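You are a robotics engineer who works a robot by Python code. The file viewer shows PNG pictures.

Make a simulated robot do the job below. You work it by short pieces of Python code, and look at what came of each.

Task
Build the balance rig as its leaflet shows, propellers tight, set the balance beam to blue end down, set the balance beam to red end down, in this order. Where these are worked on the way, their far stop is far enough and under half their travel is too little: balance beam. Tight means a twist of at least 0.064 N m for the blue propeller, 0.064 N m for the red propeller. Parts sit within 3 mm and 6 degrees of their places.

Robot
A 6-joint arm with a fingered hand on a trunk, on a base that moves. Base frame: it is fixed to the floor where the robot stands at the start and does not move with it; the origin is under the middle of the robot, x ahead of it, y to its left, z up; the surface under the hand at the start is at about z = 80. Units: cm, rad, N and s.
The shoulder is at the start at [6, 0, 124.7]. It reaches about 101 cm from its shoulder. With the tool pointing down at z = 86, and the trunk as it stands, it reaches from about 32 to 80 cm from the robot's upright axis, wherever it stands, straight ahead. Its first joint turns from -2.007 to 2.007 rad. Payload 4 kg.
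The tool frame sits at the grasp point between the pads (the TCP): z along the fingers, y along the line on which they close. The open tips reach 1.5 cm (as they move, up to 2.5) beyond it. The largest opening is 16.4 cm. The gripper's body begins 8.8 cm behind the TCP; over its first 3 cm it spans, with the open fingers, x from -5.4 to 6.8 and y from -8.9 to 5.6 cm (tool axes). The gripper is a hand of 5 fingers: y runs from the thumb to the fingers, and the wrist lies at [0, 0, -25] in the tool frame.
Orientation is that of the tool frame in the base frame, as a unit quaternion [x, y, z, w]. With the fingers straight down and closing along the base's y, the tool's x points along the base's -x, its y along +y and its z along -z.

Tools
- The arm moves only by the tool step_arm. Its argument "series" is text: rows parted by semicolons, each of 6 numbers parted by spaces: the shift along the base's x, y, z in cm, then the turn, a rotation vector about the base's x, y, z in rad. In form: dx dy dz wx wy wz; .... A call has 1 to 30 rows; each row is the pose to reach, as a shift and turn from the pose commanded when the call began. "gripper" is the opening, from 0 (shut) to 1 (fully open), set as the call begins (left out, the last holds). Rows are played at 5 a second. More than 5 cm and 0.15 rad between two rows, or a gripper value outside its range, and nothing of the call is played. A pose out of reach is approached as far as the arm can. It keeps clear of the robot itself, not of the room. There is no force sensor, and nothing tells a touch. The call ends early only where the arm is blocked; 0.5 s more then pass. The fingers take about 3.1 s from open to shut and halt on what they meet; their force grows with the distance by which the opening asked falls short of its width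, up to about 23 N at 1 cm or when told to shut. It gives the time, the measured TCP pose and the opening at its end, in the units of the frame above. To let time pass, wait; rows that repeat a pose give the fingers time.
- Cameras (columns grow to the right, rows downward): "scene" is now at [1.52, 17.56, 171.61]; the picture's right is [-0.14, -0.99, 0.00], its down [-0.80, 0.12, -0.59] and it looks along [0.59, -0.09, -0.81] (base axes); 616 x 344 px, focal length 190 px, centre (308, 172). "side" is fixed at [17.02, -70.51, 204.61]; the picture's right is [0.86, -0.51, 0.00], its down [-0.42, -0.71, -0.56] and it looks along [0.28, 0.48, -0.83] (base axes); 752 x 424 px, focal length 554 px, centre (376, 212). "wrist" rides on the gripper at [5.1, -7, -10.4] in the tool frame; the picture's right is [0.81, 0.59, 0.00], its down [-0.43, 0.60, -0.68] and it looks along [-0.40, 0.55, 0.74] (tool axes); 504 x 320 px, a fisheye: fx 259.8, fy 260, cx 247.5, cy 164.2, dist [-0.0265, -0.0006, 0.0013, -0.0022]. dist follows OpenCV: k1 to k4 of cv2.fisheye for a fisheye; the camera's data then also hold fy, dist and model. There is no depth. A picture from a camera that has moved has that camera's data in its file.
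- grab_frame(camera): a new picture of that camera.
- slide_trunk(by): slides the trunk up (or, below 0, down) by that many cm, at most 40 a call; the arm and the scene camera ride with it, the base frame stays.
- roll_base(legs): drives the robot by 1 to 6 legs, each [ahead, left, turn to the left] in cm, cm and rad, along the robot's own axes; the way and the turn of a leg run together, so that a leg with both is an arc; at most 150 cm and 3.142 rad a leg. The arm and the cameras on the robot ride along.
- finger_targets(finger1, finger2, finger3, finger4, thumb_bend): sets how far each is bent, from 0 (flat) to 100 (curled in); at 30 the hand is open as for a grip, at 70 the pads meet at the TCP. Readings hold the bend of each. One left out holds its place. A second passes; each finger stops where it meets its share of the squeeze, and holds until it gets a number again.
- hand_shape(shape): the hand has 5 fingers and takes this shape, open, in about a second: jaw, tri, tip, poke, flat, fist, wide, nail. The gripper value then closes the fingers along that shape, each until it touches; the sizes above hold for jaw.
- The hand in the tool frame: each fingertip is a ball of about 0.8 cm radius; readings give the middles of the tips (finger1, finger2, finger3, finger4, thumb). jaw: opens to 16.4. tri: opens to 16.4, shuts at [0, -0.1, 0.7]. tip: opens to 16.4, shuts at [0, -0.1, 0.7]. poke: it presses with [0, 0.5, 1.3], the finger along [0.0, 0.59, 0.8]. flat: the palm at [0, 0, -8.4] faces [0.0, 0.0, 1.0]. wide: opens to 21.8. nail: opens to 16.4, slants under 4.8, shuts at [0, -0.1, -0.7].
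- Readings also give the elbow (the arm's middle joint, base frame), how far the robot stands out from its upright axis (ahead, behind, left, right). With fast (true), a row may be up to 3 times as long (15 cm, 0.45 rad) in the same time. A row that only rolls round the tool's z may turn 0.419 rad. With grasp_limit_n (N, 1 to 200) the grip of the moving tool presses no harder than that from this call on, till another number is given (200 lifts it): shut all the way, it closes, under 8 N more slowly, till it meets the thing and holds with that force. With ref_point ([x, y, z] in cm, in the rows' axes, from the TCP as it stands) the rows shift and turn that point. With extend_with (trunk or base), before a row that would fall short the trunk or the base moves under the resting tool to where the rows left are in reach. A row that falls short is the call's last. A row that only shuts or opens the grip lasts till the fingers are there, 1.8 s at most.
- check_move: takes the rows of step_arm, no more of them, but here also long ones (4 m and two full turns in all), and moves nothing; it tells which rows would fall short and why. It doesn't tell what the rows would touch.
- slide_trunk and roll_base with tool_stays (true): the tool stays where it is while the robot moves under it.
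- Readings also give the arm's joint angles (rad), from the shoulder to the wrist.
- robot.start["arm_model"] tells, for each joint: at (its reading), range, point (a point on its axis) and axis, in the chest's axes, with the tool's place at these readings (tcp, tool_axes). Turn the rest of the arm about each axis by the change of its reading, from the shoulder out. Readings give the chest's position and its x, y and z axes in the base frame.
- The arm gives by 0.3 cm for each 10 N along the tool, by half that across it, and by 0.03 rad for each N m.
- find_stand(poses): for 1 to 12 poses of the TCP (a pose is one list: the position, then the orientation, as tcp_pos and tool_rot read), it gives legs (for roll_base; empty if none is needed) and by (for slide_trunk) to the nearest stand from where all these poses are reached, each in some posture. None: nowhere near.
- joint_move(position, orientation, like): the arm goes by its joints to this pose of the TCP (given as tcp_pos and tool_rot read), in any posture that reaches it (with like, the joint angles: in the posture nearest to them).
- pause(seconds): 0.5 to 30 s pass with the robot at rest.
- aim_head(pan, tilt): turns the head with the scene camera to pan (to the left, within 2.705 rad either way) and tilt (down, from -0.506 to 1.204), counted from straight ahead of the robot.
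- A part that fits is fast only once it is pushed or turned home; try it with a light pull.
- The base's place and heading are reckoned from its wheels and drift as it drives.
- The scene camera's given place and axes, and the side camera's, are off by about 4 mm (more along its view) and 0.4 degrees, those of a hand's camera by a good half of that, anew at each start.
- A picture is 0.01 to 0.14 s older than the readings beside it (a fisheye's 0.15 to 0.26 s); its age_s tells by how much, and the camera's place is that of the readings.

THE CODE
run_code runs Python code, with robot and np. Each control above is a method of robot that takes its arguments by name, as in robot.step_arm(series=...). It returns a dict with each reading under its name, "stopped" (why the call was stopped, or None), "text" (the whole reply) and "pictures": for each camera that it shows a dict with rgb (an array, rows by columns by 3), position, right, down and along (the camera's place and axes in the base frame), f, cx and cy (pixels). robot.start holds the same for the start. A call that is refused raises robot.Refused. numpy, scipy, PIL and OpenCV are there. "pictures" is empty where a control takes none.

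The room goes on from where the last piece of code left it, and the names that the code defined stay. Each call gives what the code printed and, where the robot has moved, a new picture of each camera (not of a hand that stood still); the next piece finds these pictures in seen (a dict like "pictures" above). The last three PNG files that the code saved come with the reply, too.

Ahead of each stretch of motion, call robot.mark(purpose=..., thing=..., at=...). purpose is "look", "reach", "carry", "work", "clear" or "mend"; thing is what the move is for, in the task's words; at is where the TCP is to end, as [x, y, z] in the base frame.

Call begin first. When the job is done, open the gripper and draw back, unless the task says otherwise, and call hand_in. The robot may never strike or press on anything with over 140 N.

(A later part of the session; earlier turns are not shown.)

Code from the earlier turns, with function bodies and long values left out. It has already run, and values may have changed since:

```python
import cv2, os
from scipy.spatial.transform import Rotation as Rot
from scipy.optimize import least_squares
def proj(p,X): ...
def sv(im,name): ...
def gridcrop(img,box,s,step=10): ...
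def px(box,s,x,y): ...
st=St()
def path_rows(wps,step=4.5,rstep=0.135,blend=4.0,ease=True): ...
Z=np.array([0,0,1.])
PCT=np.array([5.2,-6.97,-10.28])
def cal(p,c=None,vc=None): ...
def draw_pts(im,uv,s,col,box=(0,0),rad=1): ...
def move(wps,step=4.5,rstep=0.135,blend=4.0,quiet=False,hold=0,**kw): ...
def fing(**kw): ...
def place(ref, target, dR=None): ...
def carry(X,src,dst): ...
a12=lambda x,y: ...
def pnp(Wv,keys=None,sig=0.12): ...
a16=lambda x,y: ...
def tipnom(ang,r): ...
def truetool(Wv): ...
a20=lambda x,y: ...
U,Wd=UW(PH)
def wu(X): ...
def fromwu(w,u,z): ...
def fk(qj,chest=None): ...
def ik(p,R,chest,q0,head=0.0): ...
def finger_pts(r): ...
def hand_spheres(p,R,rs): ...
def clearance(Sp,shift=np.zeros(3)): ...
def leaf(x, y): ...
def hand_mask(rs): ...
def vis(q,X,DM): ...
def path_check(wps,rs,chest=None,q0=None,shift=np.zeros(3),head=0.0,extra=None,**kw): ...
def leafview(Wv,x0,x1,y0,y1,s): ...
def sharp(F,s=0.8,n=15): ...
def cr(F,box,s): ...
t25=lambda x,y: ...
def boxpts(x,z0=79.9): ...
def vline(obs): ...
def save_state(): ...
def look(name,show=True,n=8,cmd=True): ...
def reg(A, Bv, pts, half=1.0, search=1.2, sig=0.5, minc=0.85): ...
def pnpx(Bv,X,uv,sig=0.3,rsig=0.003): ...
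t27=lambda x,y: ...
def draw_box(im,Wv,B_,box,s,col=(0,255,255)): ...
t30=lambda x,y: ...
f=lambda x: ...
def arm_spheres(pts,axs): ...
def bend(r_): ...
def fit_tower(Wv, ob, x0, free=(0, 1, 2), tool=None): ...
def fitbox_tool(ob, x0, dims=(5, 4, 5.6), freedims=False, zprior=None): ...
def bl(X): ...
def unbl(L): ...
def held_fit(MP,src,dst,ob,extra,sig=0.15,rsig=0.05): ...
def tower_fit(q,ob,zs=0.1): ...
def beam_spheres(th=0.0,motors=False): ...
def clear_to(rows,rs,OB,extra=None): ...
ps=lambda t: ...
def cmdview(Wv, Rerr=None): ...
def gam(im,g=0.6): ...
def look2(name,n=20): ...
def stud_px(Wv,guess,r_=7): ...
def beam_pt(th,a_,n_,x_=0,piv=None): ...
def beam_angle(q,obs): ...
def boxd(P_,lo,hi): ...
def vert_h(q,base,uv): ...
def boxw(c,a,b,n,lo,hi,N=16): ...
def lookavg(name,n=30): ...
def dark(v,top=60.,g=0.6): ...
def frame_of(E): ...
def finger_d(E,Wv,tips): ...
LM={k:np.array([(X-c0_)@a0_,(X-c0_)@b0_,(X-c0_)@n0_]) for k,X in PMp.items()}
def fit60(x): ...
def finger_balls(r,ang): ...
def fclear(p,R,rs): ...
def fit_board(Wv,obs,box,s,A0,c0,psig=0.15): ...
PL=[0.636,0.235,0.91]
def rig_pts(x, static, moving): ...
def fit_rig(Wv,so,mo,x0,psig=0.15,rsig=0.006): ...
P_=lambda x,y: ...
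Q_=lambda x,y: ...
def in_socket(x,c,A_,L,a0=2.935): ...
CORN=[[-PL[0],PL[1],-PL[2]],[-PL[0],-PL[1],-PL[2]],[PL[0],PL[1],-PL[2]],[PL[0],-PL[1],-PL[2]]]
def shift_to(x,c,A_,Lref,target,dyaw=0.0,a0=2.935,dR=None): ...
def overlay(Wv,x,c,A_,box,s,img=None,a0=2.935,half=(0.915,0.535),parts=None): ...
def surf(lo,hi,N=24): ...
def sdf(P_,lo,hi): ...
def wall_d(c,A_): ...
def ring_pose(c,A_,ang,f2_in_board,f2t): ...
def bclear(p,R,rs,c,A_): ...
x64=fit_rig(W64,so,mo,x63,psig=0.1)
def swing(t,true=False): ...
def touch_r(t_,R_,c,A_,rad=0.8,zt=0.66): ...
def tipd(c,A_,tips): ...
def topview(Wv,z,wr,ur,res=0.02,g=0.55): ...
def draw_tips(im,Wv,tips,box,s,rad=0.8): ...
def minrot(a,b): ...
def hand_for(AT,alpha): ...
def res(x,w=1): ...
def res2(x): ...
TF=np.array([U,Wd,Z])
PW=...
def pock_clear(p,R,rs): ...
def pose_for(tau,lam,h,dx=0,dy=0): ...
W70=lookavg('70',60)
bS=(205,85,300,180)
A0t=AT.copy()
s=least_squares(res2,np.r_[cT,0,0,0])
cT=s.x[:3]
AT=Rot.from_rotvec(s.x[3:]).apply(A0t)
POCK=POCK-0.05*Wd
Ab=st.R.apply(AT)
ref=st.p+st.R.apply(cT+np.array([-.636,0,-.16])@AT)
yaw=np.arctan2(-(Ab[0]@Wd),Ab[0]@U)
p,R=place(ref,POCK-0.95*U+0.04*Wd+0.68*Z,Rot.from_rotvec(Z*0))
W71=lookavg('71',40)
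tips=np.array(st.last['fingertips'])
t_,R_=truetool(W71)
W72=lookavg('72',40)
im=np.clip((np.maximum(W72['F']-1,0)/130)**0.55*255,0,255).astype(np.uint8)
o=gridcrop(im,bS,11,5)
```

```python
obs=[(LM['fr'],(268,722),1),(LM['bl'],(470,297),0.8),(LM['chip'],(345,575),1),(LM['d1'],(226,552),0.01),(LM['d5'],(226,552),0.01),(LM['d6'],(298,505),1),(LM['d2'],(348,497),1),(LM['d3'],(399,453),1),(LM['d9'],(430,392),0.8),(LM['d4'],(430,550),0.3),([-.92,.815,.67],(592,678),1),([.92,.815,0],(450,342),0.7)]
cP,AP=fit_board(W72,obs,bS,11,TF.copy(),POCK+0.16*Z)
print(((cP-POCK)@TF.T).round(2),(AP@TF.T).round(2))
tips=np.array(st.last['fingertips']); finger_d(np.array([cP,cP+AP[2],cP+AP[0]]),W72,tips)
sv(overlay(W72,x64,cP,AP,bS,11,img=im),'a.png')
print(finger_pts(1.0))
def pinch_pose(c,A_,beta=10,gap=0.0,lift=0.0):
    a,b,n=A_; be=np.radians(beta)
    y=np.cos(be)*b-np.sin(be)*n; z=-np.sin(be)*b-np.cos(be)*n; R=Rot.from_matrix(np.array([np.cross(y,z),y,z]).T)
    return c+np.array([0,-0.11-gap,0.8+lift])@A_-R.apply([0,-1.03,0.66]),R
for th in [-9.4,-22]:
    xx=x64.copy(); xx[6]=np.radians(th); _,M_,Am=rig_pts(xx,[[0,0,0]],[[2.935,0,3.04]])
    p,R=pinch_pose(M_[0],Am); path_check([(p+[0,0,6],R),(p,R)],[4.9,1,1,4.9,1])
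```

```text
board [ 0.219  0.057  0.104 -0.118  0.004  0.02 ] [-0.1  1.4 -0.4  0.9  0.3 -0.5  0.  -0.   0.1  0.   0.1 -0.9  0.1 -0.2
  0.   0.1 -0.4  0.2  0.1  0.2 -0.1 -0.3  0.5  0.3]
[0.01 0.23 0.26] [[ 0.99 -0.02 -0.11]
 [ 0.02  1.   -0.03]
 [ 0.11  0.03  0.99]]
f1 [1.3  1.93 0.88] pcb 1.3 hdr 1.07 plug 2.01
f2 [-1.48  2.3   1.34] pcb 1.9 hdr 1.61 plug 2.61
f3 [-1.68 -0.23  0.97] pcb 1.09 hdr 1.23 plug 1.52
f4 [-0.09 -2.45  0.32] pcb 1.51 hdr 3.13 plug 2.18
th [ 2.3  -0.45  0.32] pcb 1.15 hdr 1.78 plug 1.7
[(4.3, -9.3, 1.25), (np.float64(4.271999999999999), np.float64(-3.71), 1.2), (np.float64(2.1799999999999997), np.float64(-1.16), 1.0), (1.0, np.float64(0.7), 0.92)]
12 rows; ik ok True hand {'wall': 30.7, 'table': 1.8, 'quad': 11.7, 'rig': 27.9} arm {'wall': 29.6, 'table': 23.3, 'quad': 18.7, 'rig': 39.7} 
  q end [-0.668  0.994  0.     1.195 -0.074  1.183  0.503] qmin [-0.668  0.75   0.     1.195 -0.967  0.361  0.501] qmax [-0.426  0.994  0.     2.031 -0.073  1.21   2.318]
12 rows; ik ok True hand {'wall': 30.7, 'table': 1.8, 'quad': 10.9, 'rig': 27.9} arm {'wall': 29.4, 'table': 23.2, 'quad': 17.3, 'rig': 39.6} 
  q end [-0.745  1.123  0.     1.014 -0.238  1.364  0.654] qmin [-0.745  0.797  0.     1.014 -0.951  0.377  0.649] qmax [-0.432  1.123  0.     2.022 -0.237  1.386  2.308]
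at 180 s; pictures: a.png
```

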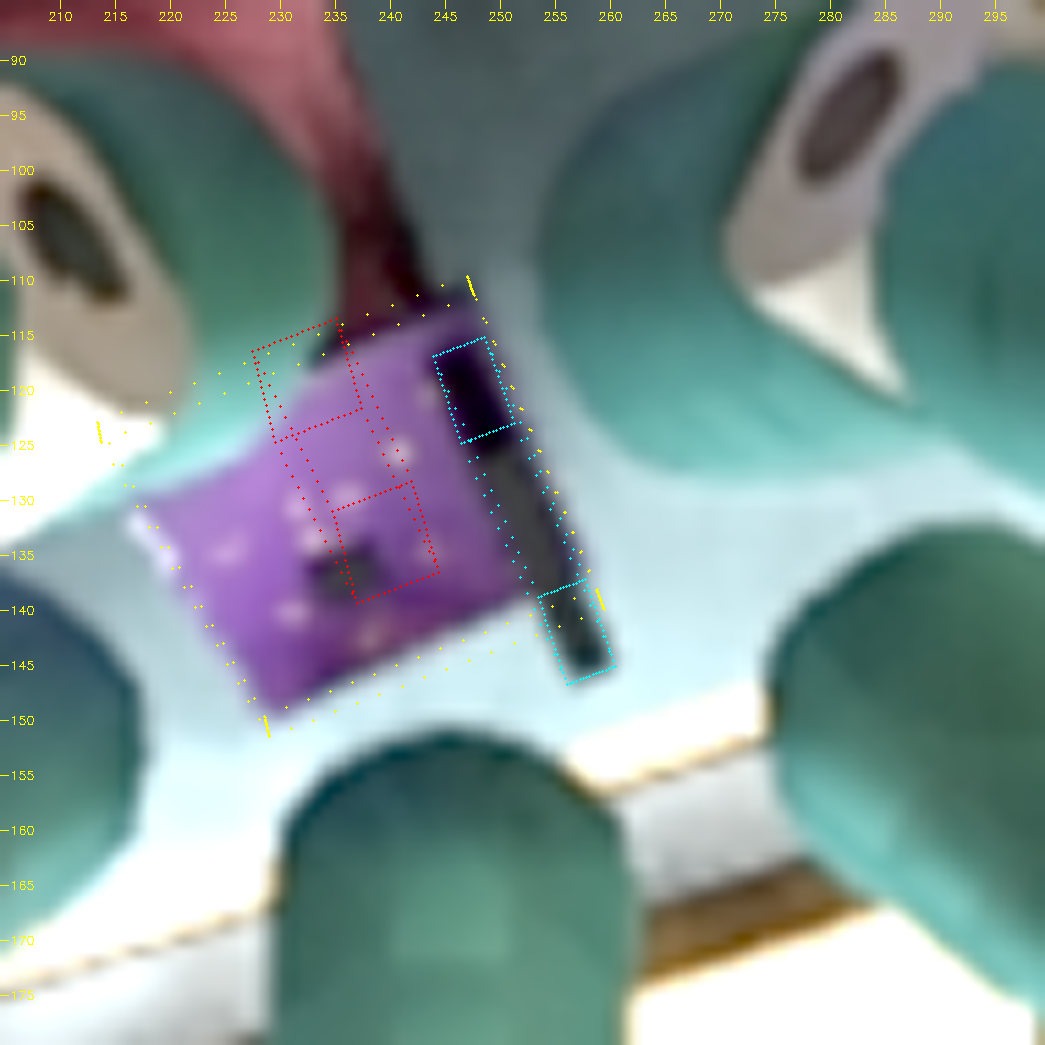

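```python
cP=POCK+0.16*Z+0.2*Wd-0.05*U; AP=Rot.from_rotvec(Z*0.02).apply(TF)
p,R=pinch_pose(cP,AP,10,gap=0.18,lift=2.0)
wps=[(st.p+[0,0,1.6],Rot.from_rotvec(0.1*(R*st.R.inv()).as_rotvec())*st.R),(p,R)]
rows=path_rows(wps,step=2.0,blend=1.0)
print([bclear(a,b,[2.2,2.6,1.7,2.7,2.45],cP,AP).min() for a,b in rows]); print(clear_to(rows,[4.9,2.6,1.7,4.9,2.45],beam_spheres(-0.165)))
robot.mark(purpose='mend',thing='purple board',at=[float(v) for v in p])
r=move(wps,step=2.0,blend=1.0,quiet=True)
fing(finger1=50,finger2=65,finger3=65,finger4=50,thumb_bend=68)
W73=lookavg('73',40)
im=gam(W73['rgb'],0.5); bS2=(215,60,310,155)
sv(overlay(W73,x64,cP,AP,bS2,11,img=im),'a.png')
```

```text
[np.float64(0.64), np.float64(1.14), np.float64(1.16), np.float64(1.19), np.float64(1.23), np.float64(1.23), np.float64(1.19), np.float64(1.18), np.float64(1.18), np.float64(1.19), np.float64(1.2)]
[4.7 4.3 3.9 3.5 3.1 2.7 2.3 1.9 1.4 0.9 0.7]
t 183.5 tcp [49.99, 10.91, 84.61] rot [0.617, 0.782, -0.067, -0.054] open 2.7 stopped None
  err [-0.49   0.03   0.129] rot err(mrad) [ 2.236 -1.722  3.642] joints [-0.232, 0.862, 0.0, 1.859, 0.003, 0.592, -0.007]
  bend [52.0, 65.0, 65.0, 50.0, 68.0] tips [[4.19, -1.36, 0.69], [1.14, 1.51, 0.75], [-0.97, 1.44, 0.66], [-4.56, -1.44, 0.59], [-0.01, -1.16, 0.64]]
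camtool err [-0.339 -0.02   0.277] [ 3.818 -1.202  5.895]
at 183 s; pictures: scene, wrist, side, a.png
```

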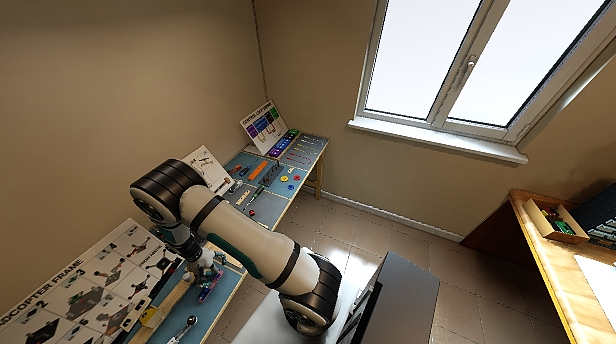

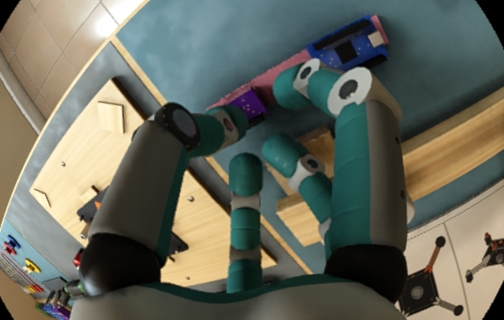

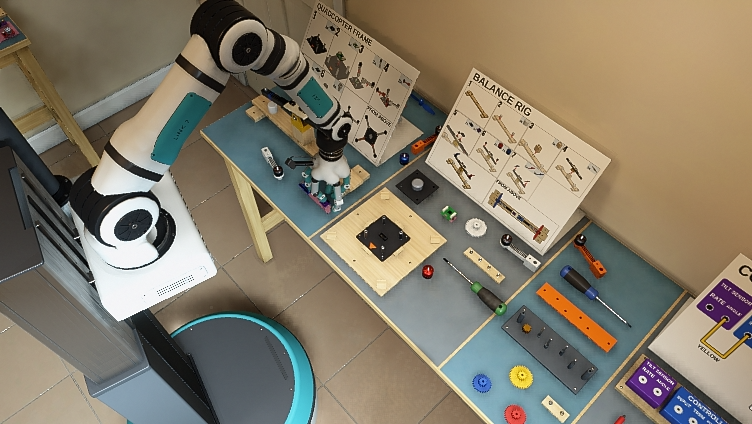

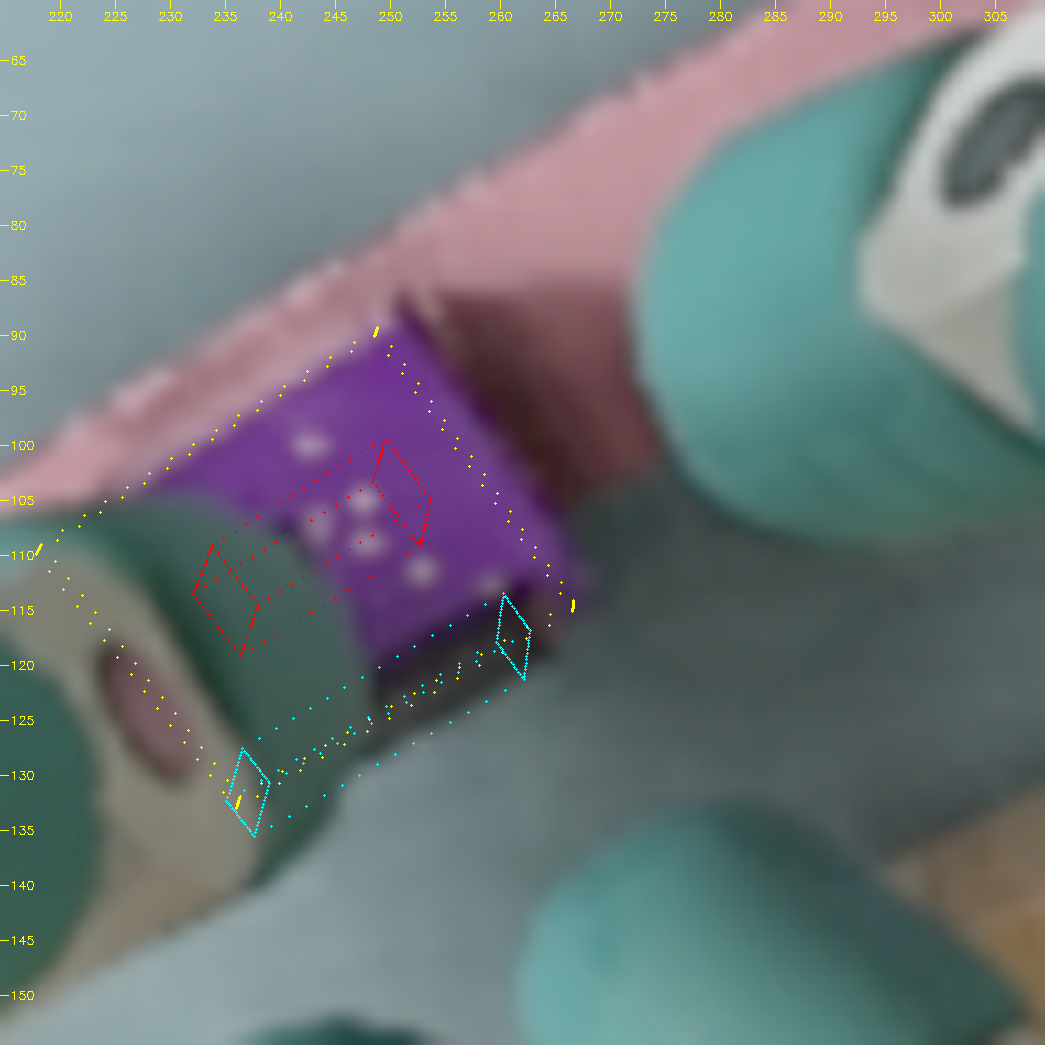

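```python
obs73=[(LM['fl'],(397,312),1),(LM['bl'],(595,592),0.7),(LM['d1'],(310,444),1),(LM['d6'],(362,499),1),(LM['d2'],(368,541),1),(LM['d3'],(422,571),1),(LM['d9'],(491,586),1),([.92,.95,.67],(548,660),0.7)]
def fit_flat(sets,c0,A0,tsig=0.01):
    def f(x):
        A_=Rot.from_rotvec(x[3:6]).apply(A0); out=[]
        for i,(Wv,obs,box,s) in enumerate(sets):
            Lx=np.array([o[0] for o in obs]); uv=np.array([px(box,s,*o[1]) for o in obs]); w_=np.array([o[2] for o in obs])[:,None]
            d=x[6:9] if i<len(sets)-1 else 0
            out.append(((proj(cal(Wv),c0+x[:3]+d+Lx@A_)-uv)*w_/0.4).ravel())
        return np.r_[np.concatenate(out),x[:3]/[.3,.3,.12],x[3:5]/tsig,x[6:9]/0.08]
    s_=least_squares(f,np.zeros(9),loss='soft_l1'); print(s_.x,np.round(s_.fun*0.4,1)); return c0+s_.x[:3],Rot.from_rotvec(s_.x[3:6]).apply(A0)
cP,AP=fit_flat([(W72,obs,bS,11),(W73,obs73,bS2,11)],cP,AP)
print(wu(cP),(AP@TF.T).round(3))
p,R=pinch_pose(cP,AP,10,gap=0.2,lift=0.0)
print(wu(p),clear_to(path_rows([(p,R)],step=0.5),[4.9,1.85,1.85,4.9,1.2],beam_spheres(-0.165)))
print(pock_clear(p,R,[4.4,1.85,1.85,4.9,1.2]),bclear(p,R,[4.4,1.85,1.85,4.9,1.16],cP,AP))
```

```text
[-0.112  0.225  0.196 -0.016  0.     0.014  0.109  0.034  0.059] [-0.4 -0.2 -0.2  1.8  0.2 -0.9  0.  -0.   0.1  0.  -0.1 -0.6 -0.  -0.
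  0.   0.4 -0.3  0.7  0.1  0.   0.1 -0.5  0.7  0.9  0.2  0.3 -0.4 -0.3
 -0.3  0.6  0.  -0.1  0.   0.  -0.   0.1  0.1 -0.7  0.5 -0.  -0.1  0.3
  0.7 -0.6  0.   0.5  0.2  0.3]
[50.737  0.294 81.406] [[ 0.999 -0.034 -0.015]
 [ 0.034  0.999 -0.004]
 [ 0.015  0.004  1.   ]]
[51.56   0.341 82.673] [0.7 0.5 0.5 0.5 0.5]
[0.008 0.814 0.882 1.663 0.351] [ 2.26  0.39  0.39  2.73 -0.03]
at 183 s; pictures: none, as the robot has not moved
```

```python
p,R=pinch_pose(cP,AP,10,gap=0.3,lift=-0.08)
print(pock_clear(p,R,[3.5,1.85,1.85,4.9,1.2]),bclear(p,R,[3.5,1.85,1.85,4.9,1.16],cP,AP))
robot.mark(purpose='mend',thing='purple board',at=[float(v) for v in p])
fing(finger1=57)
r=move([(p,R)],step=0.7,hold=2)
W74=lookavg('74',40); tips=np.array(st.last['fingertips'])
im=gam(W74['rgb'],0.45); bT=(215,85,300,170)
sv(draw_tips(overlay(W74,x64,cP,AP,bT,13,img=im),W74,tips,bT,13),'a.png')
```

```text
[0.695 0.69  0.758 1.583 0.261] [ 1.41  0.28  0.28  2.71 -0.11]
t 184.4 tcp [49.99, 10.91, 84.61] rot [0.617, 0.782, -0.067, -0.054] open 1.99 stopped None
  err [-0.49   0.03   0.129] rot err(mrad) [ 2.236 -1.722  3.642] joints [-0.232, 0.862, 0.0, 1.859, 0.003, 0.592, -0.007]
  bend [56.0, 65.0, 65.0, 50.0, 68.0] tips [[3.4, -1.17, 0.72], [1.14, 1.51, 0.75], [-0.97, 1.44, 0.66], [-4.56, -1.44, 0.59], [-0.01, -1.16, 0.64]]
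t 185.7 tcp [49.76, 11.04, 82.84] rot [0.611, 0.787, -0.072, -0.052] open 1.99 stopped None
  err [-0.488 -0.067  0.246] rot err(mrad) [8.818 1.356 5.638] joints [-0.244, 0.909, 0.0, 1.838, -0.017, 0.569, 0.007]
  bend [56.0, 65.0, 65.0, 50.0, 68.0] tips [[3.4, -1.17, 0.72], [1.14, 1.51, 0.75], [-0.97, 1.44, 0.66], [-4.56, -1.44, 0.59], [-0.04, -1.2, 0.65]]
camtool err [-0.477 -0.086  0.202] [ 8.42  -0.67   6.806]
at 186 s; pictures: scene, wrist, side, a.png
```

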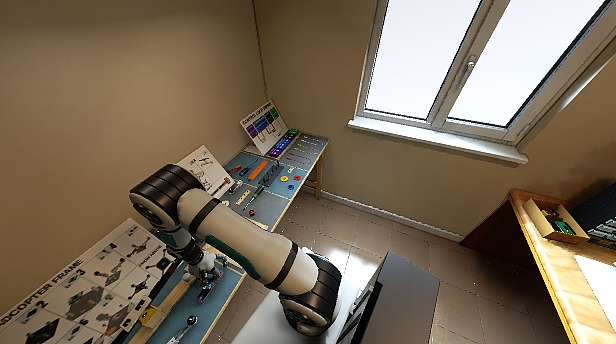

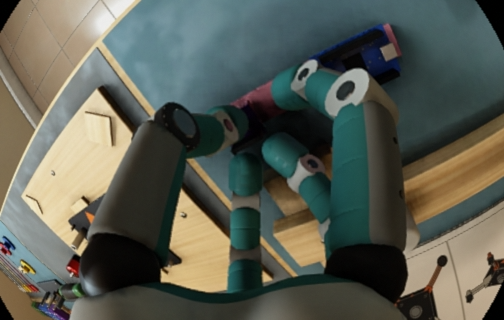

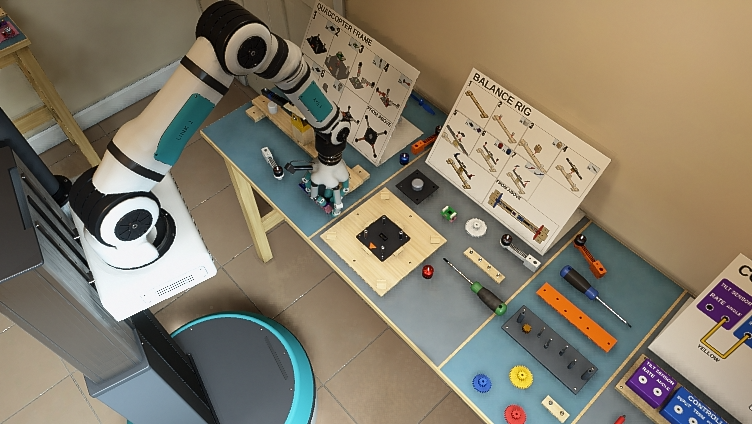

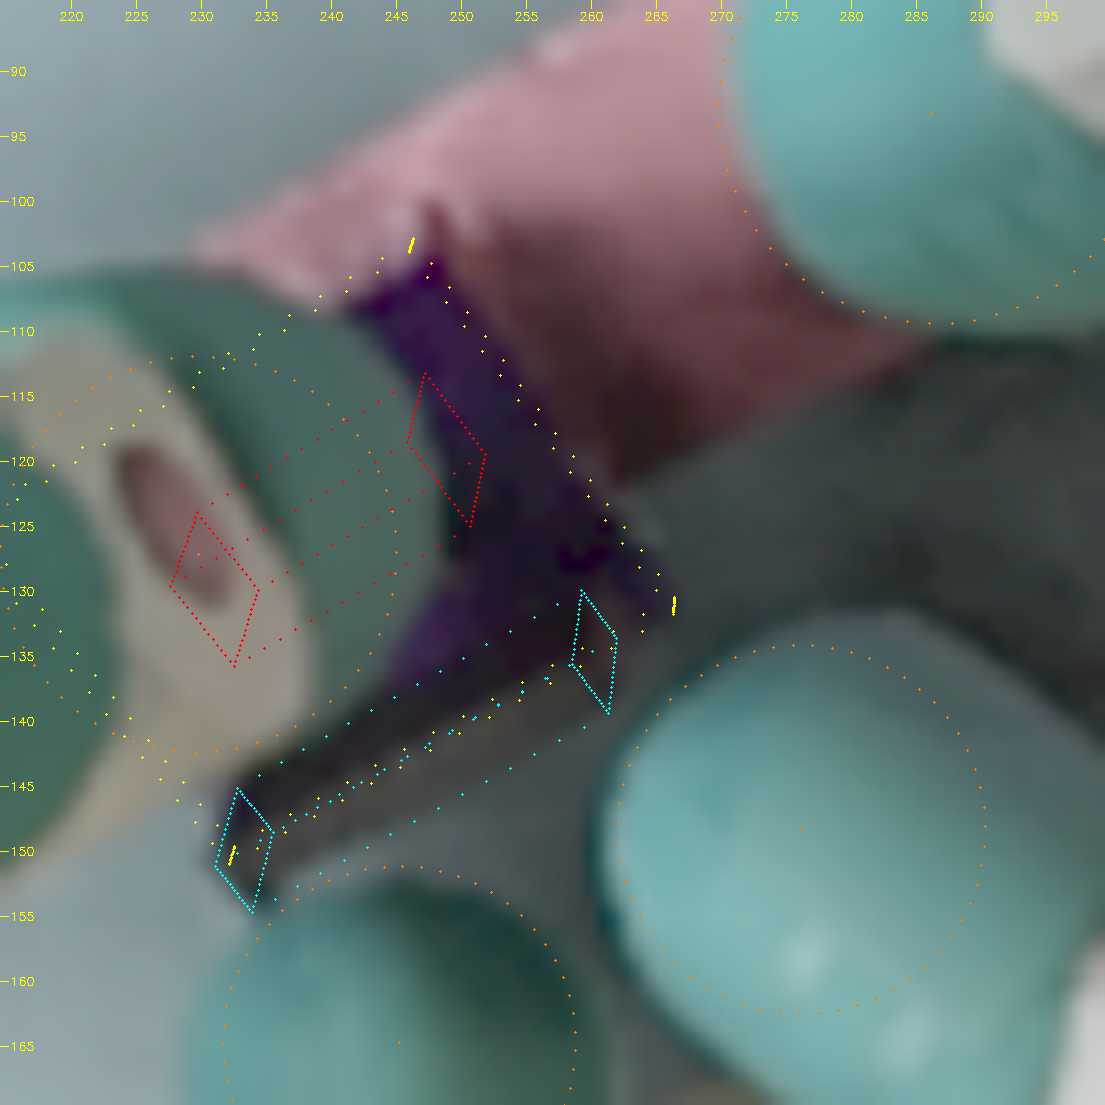

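```python
fing(finger2=70,finger3=70,thumb_bend=71)
W75=lookavg('75',40); tips=np.array(st.last['fingertips'])
im=np.clip((np.maximum(W75['F']-1,0)/130)**0.5*255,0,255).astype(np.uint8)
sv(draw_tips(overlay(W75,x64,cP,AP,bT,13,img=im),W75,tips,bT,13),'a.png')
```

```text
t 187.0 tcp [49.85, 11.16, 82.69] rot [0.611, 0.787, -0.072, -0.051] open 1.99 stopped None
  err [-0.398  0.053  0.096] rot err(mrad) [ 7.592 -0.213  5.788] joints [-0.244, 0.909, 0.0, 1.838, -0.016, 0.567, 0.007]
  bend [56.0, 68.0, 69.0, 50.0, 67.0] tips [[3.4, -1.17, 0.72], [0.66, 0.74, 0.74], [-0.63, 0.6, 0.78], [-4.56, -1.44, 0.59], [0.01, -1.05, 0.55]]
camtool err [-0.397 -0.115  0.23 ] [ 8.531 -1.947  8.273]
at 187 s; pictures: scene, wrist, side, a.png
```

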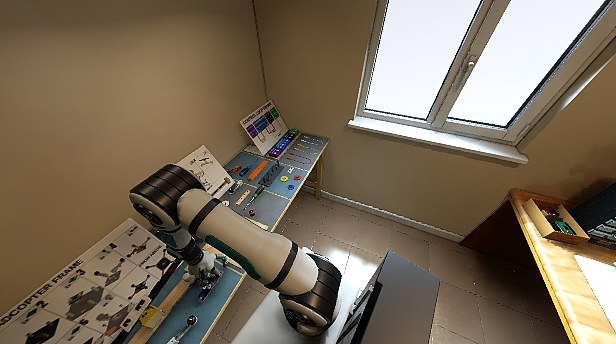

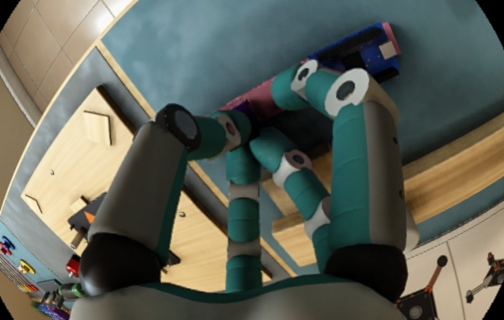

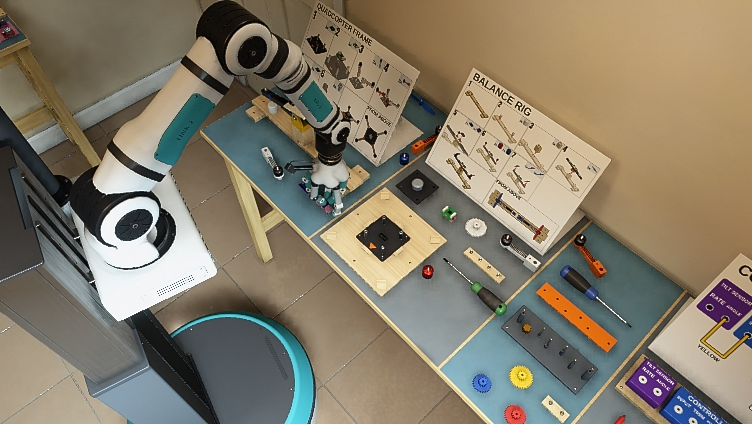

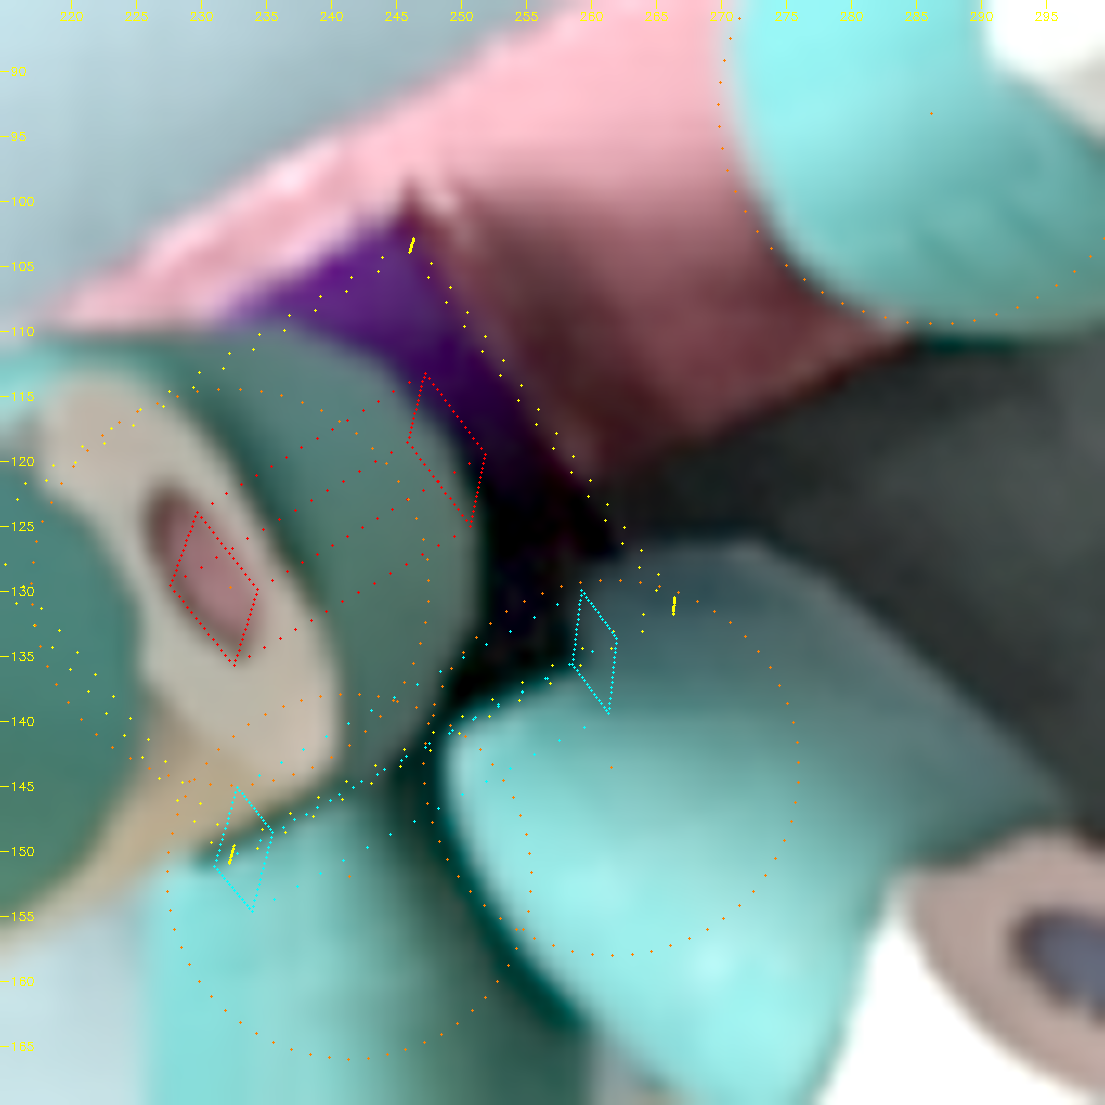

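```python
robot.mark(purpose='carry',thing='purple board',at=[float(v) for v in st.p+[0,0,3.2]-1.0*Wd])
r=move([(st.p+[0,0,1.5],st.R),(st.p+[0,0,3.2]-1.0*Wd,st.R)],step=1.2,blend=0.6,hold=1)
W76=lookavg('76',60); tips=np.array(st.last['fingertips'])
im=np.clip((np.maximum(W76['F']-1,0)/130)**0.5*255,0,255).astype(np.uint8)
t_,R_=truetool(W75); cT=R_.inv().apply(cP-0.2*Wd-t_); AT=R_.inv().apply(AP)
t_,R_=truetool(W76)
sv(overlay(W76,x64,t_+R_.apply(cT),R_.apply(AT),bT,13,img=im),'a.png')
bU=(228,94,276,150); sv(gridcrop(np.clip((np.maximum(W76['F']-1,0)/70)**0.55*255,0,255).astype(np.uint8),bU,20,5),'b.png')
```

```text
t 188.6 tcp [48.77, 10.82, 85.98] rot [0.611, 0.787, -0.072, -0.051] open 2.05 stopped None
  err [-0.5   -0.077  0.186] rot err(mrad) [ 7.592 -0.213  5.788] joints [-0.244, 0.815, 0.0, 1.909, -0.016, 0.59, 0.007]
  bend [56.0, 68.0, 68.0, 50.0, 70.0] tips [[3.4, -1.17, 0.72], [0.71, 0.89, 0.79], [-0.7, 0.89, 0.8], [-4.56, -1.44, 0.59], [0.0, -0.63, 0.73]]
camtool err [-0.384 -0.212  0.207] [ 8.17  -1.311  6.373]
at 189 s; pictures: scene, wrist, side, a.png, b.png
```

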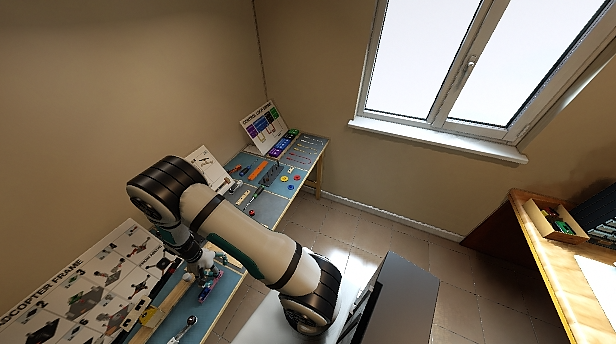

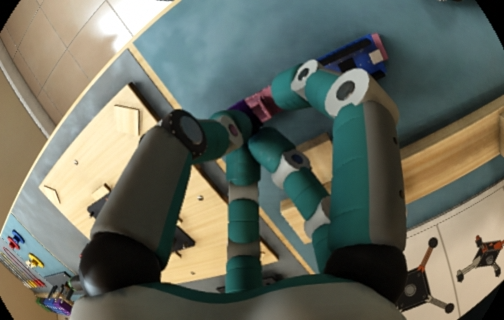

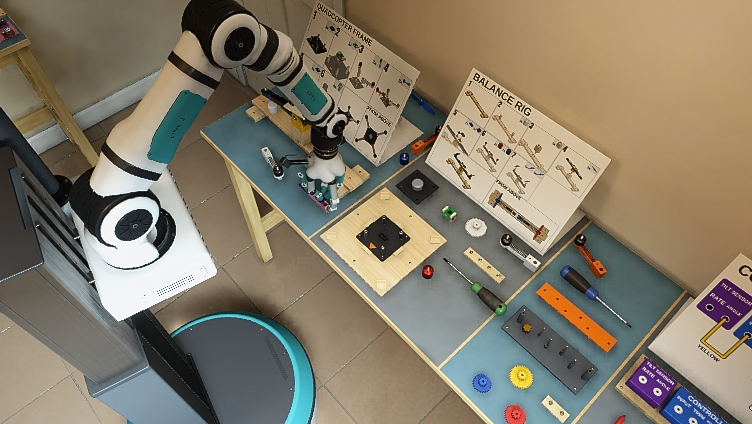

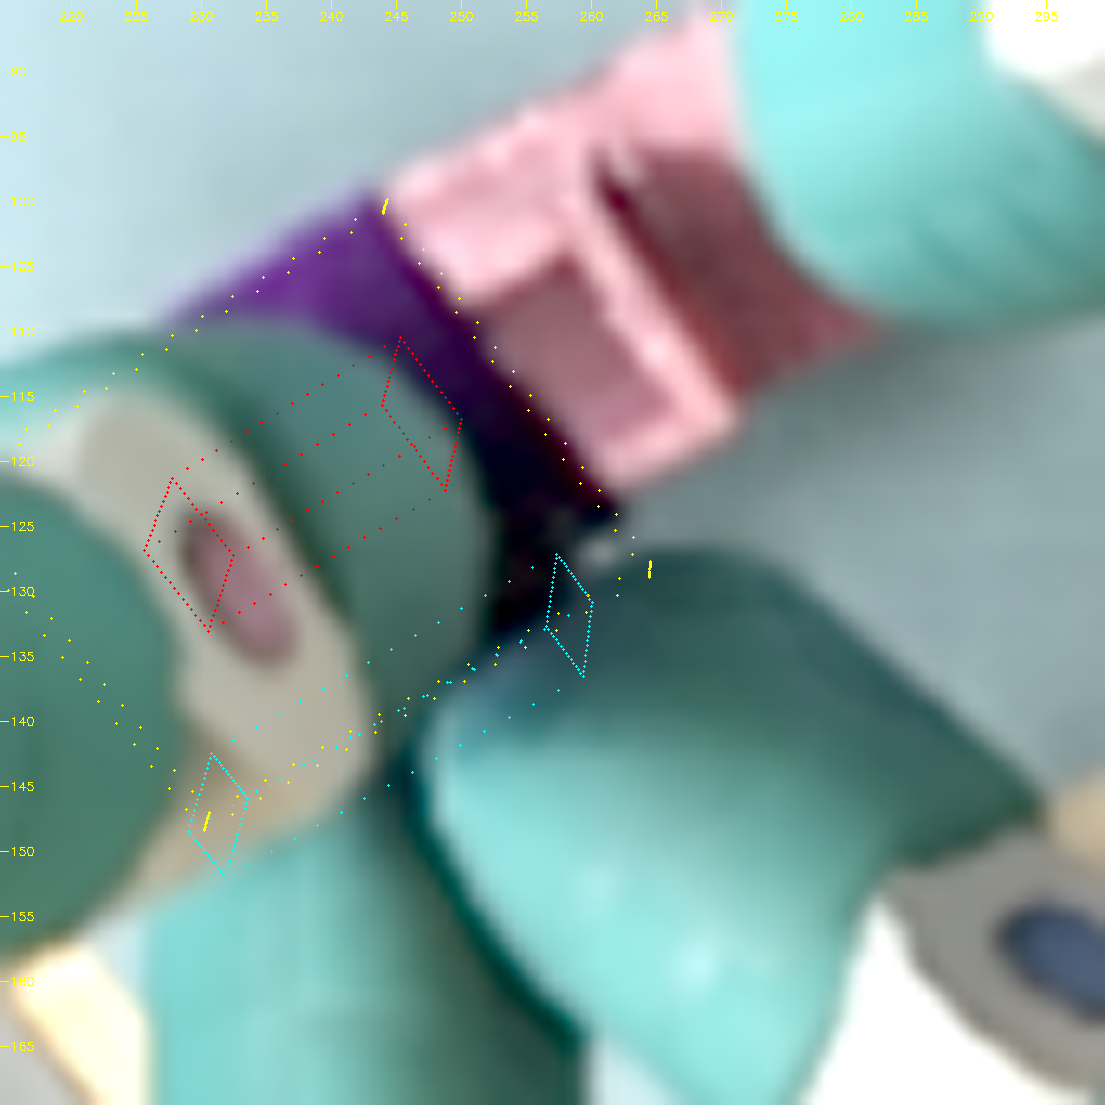

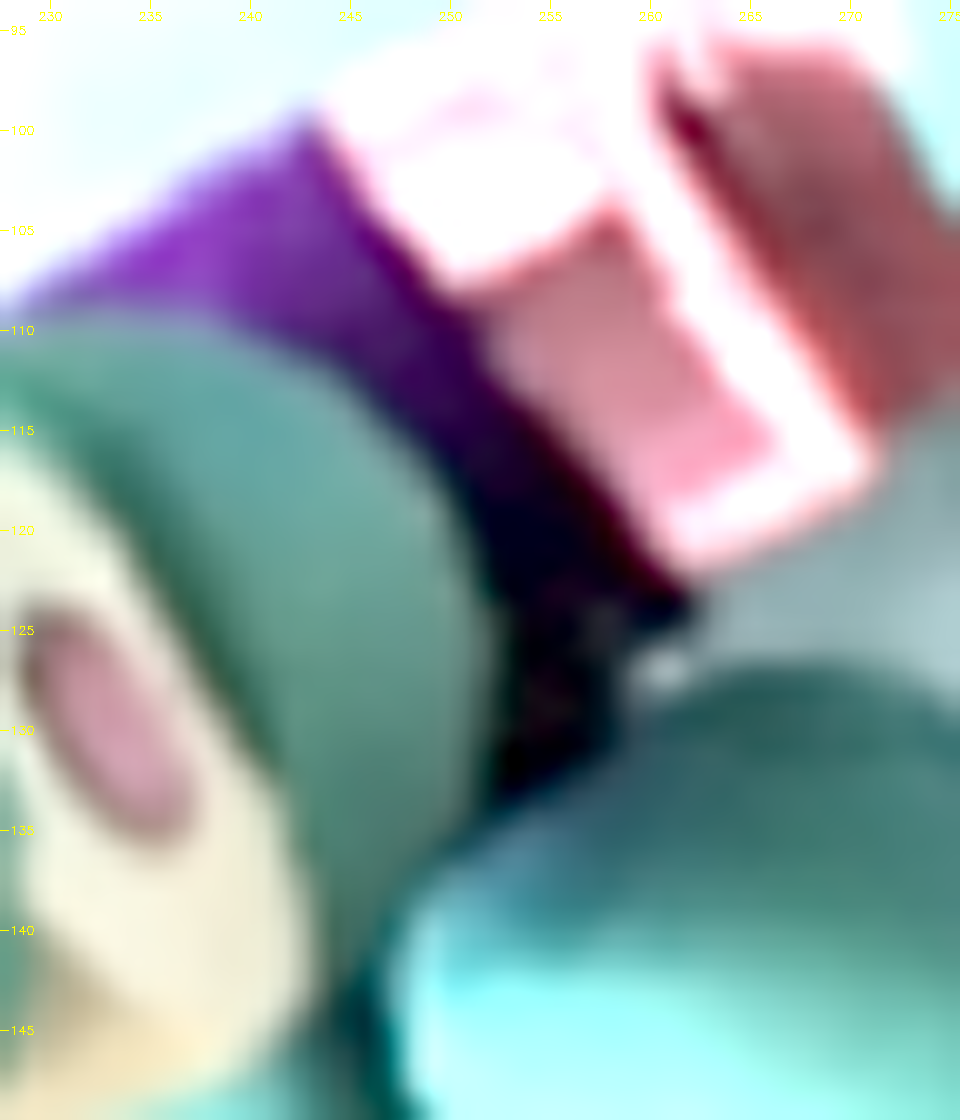

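```python
from scipy.ndimage import map_coordinates
def edge_pts(F,p0,p1,n=12,w=3.0,ch=None,lin=True):
    G=(F/255.)**(2.2 if lin else 1); G=G.mean(2) if ch is None else G[...,ch]
    p0,p1=np.array(p0,float),np.array(p1,float); d=(p1-p0)/np.linalg.norm(p1-p0); nr=np.array([-d[1],d[0]]); ts=np.arange(-w,w+.01,0.05); out=[]
    for f in np.linspace(0,1,n):
        P=p0+(p1-p0)*f+ts[:,None]*nr; v=map_coordinates(G,[P[:,1],P[:,0]],order=3,mode='nearest'); g=np.abs(np.gradient(v)); g=np.maximum(g-0.5*g.max(),0)
        out.append(p0+(p1-p0)*f+(g@ts/g.sum())*nr)
    return np.array(out)
def line_res(q,A3,B3,P):
    a,b=proj(q,np.array([A3,B3])); d=(b-a)/np.linalg.norm(b-a); return (P-a)@np.array([-d[1],d[0]])
for lin in (False,True):
    eF=edge_pts(W76['F'],(230,107.7),(241.5,100.3),8,ch=1,lin=lin); eL=edge_pts(W76['F'],(244.5,101),(260.5,121.5),12,ch=1,lin=lin)
    dF=np.polyfit(eF[:,0],eF[:,1],1); dL=np.polyfit(eL[:,1],eL[:,0],1); print(dF,dL,(eF[:,1]-np.polyval(dF,eF[:,0])).round(2),(eL[:,0]-np.polyval(dL,eL[:,1])).round(2))
eF=edge_pts(W76['F'],(230,107.7),(241.5,100.3),8,ch=1,lin=False); eL=edge_pts(W76['F'],(244.5,101),(260.5,121.5),12,ch=1,lin=False)
q=cal(W76); t_,R_=truetool(W76)
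def fit_pinch(eF,eL,pts,c0,A0,dfix=None):
    def f(x):
        A_=Rot.from_rotvec(x[3:6]@A0).apply(A0); c=c0+x[:3]@A0; T=lambda L:t_+R_.apply(c+np.array(L)@A_)
        r=[line_res(q,T([0,-.98,-.16]),T([1.19,-.98,-.16]),eF)/0.25,line_res(q,T([1.19,-.98,-.16]),T([1.19,.98,-.16]),eL)/0.25]
        for L,uv,w in pts: r.append((proj(q,T(L)[None])[0]-uv)*np.array(w)/0.4)
        return np.r_[np.concatenate(r),x[:3]/[.2,.3,.3],x[3:]/[.3,.12,.08]]
    s=least_squares(f,np.zeros(6)); J=s.jac; print('x',s.x.round(3),'sd',np.sqrt(np.diag(np.linalg.inv(J.T@J))).round(3),'res',s.fun.round(1))
    return c0+s.x[:3]@A0,Rot.from_rotvec(s.x[3:6]@A0).apply(A0)
c2,A2=fit_pinch(eF,eL,[([1.19,.98,-.08],(262.4,124.3),(1,1)),([.92,.95,.3],(258.4,128),(0.7,0.1))],cT,AT)
print(((tips-c2)@A2.T).round(2)); print((A2@AT.T).round(2))
sv(overlay(W76,x64,t_+R_.apply(c2),R_.apply(A2),bU,20,img=im),'a.png')
```

```text
[ -0.623 250.153] [  0.808 163.139] [-0.16  0.1   0.07  0.4  -0.17 -0.35 -0.13  0.23] [ 0.19 -0.26  0.    0.31  0.49 -0.18 -0.84 -0.28  0.03  0.19  0.12  0.22]
[ -0.625 250.056] [  0.792 165.678] [-0.08  0.02  0.12  0.27 -0.21 -0.28 -0.02  0.17] [ 0.53 -0.48 -0.2  -0.04  0.9  -0.1  -1.06 -0.07  0.    0.12  0.13  0.28]
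x [-0.039 -0.096 -0.182  0.217 -0.014 -0.02 ] sd [0.071 0.072 0.247 0.044 0.041 0.014] res [-0.3  0.5  0.3  1.4 -0.6 -1.2 -0.5  0.7 -0.6  0.8 -0.  -1.  -1.6  0.5
  2.5  0.7 -0.2 -0.7 -0.5 -0.9  0.8 -0.6  0.9  0.5 -0.2 -0.3 -0.6  0.7
 -0.1 -0.3]
[[ 3.41 -0.55  0.84]
 [ 0.78  1.6   0.82]
 [-0.63  1.64  0.79]
 [-4.56 -0.57  0.83]
 [ 0.02  0.1   0.8 ]]
[[ 1.    0.02 -0.02]
 [-0.02  0.98 -0.21]
 [ 0.01  0.21  0.98]]
at 189 s; pictures: a.png
```

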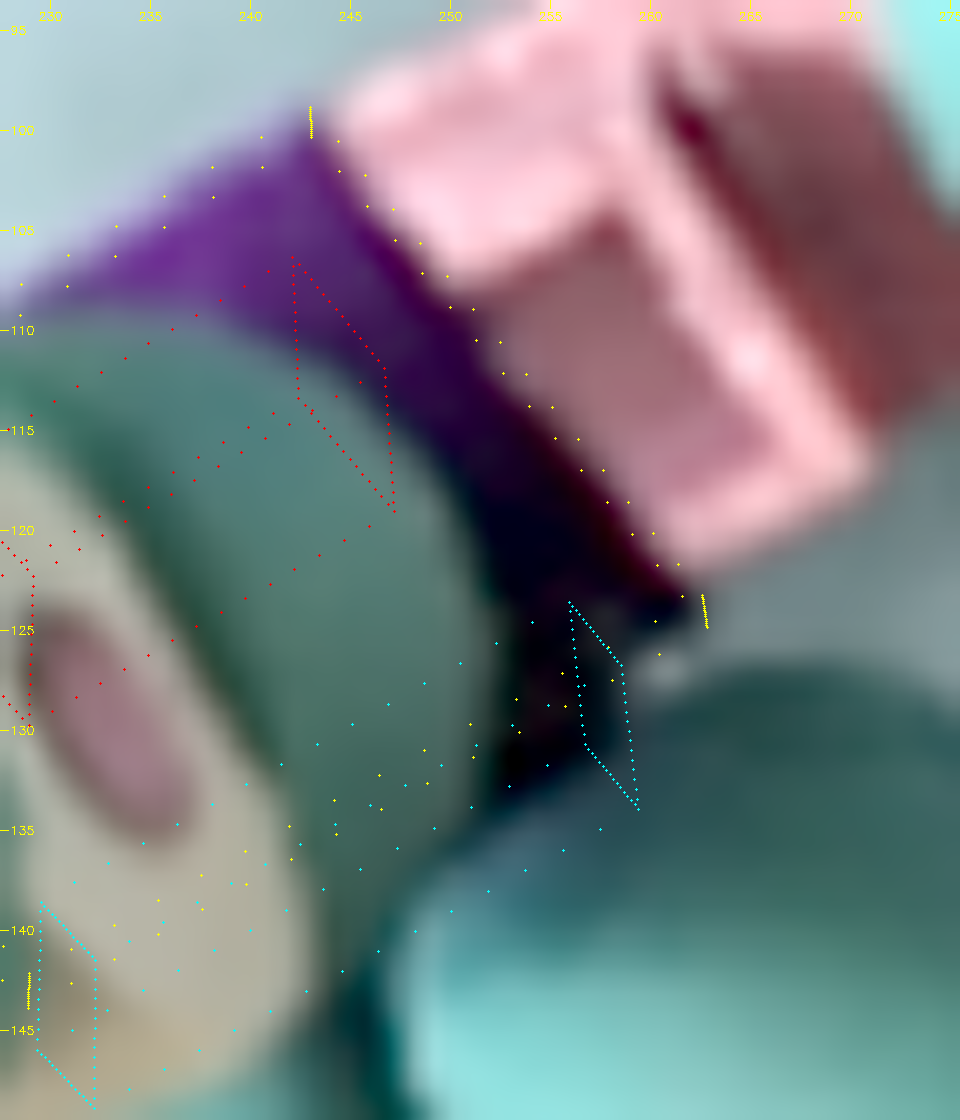

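```python
cT,AT=c2,A2; print(cT,AT.round(3))
def pose_in_socket(x,L=(0,0,0),dR=None,a0=2.935,cT_=None,AT_=None):
    # hand pose that puts the plug's bottom centre at L in the socket's mouth frame
    cT_=cT if cT_ is None else cT_; AT_=AT if AT_ is None else AT_
    _,M_,Am=rig_pts(x,[[0,0,0]],[[a0,0,2.88]]); Ab=Am if dR is None else Rot.from_rotvec(np.array(dR)@Am).apply(Am)
    R=Rot.from_matrix(Ab.T@AT_); return M_[0]+np.array(L)@Am-R.apply(cT_-PL[2]*AT_[2]),R
p,R=pose_in_socket(x64,(0,0,3.3))
mid=Rot.from_rotvec(0.6*(R*st.R.inv()).as_rotvec())*st.R
wps=[(fromwu(49.5,3,92),None),(fromwu(52,14,100.5),mid),(p,R)]
rs=[3.6,1.1,1.1,4.8,0.7]
rows=path_rows(wps,step=3.5,rstep=0.1); print(clear_to(rows,rs,beam_spheres(-0.165))); path_check(wps,rs)
robot.mark(purpose='carry',thing='purple board',at=[float(v) for v in p])
r=move(wps,step=3.5,rstep=0.1,hold=2)
W77=lookavg('77',60); tips=np.array(st.last['fingertips']); t_,R_=truetool(W77)
bV=(215,45,305,140)
sv(overlay(W77,x64,t_+R_.apply(cT),R_.apply(AT),bV,12),'a.png')
sv(cv2.resize(gam(W77['rgb'],0.5),None,fx=2.5,fy=2.5,interpolation=cv2.INTER_CUBIC),'b.png')
```

```text
[-0.034 -0.768  1.526] [[ 0.999  0.031  0.018]
 [-0.031  0.998  0.046]
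 [ 0.017  0.046 -0.999]]
[2.4 3.7 4.  4.5 5.9 6.3 5.  4.1 3.6 3.8 3.8]
9 rows; ik ok True hand {'wall': 34.5, 'table': 6.4, 'quad': 15.2, 'rig': 28.7} arm {'wall': 35.3, 'table': 28.6, 'quad': 25.1, 'rig': 35.8} 
  q end [-0.717  0.782  0.     1.455 -0.186  0.944  0.578] qmin [-0.717  0.536  0.     1.455 -0.186  0.633  0.039] qmax [-0.267  0.782  0.     1.965 -0.014  0.944  0.578]
t 191.3 tcp [54.18, 37.72, 100.51] rot [0.609, 0.789, -0.028, 0.071] open 2.05 stopped None
  err [-0.413  0.076  0.151] rot err(mrad) [ 1.118 -0.947  5.318] joints [-0.717, 0.763, 0.0, 1.48, -0.187, 0.932, 0.574]
  bend [56.0, 69.0, 69.0, 50.0, 71.0] tips [[3.4, -1.17, 0.72], [0.73, 0.71, 0.72], [-0.72, 0.69, 0.79], [-4.56, -1.44, 0.59], [0.03, -0.63, 0.64]]
camtool err [-0.395 -0.06   0.127] [ 3.929 -0.217  8.532]
at 193 s; pictures: scene, wrist, side, a.png, b.png
```

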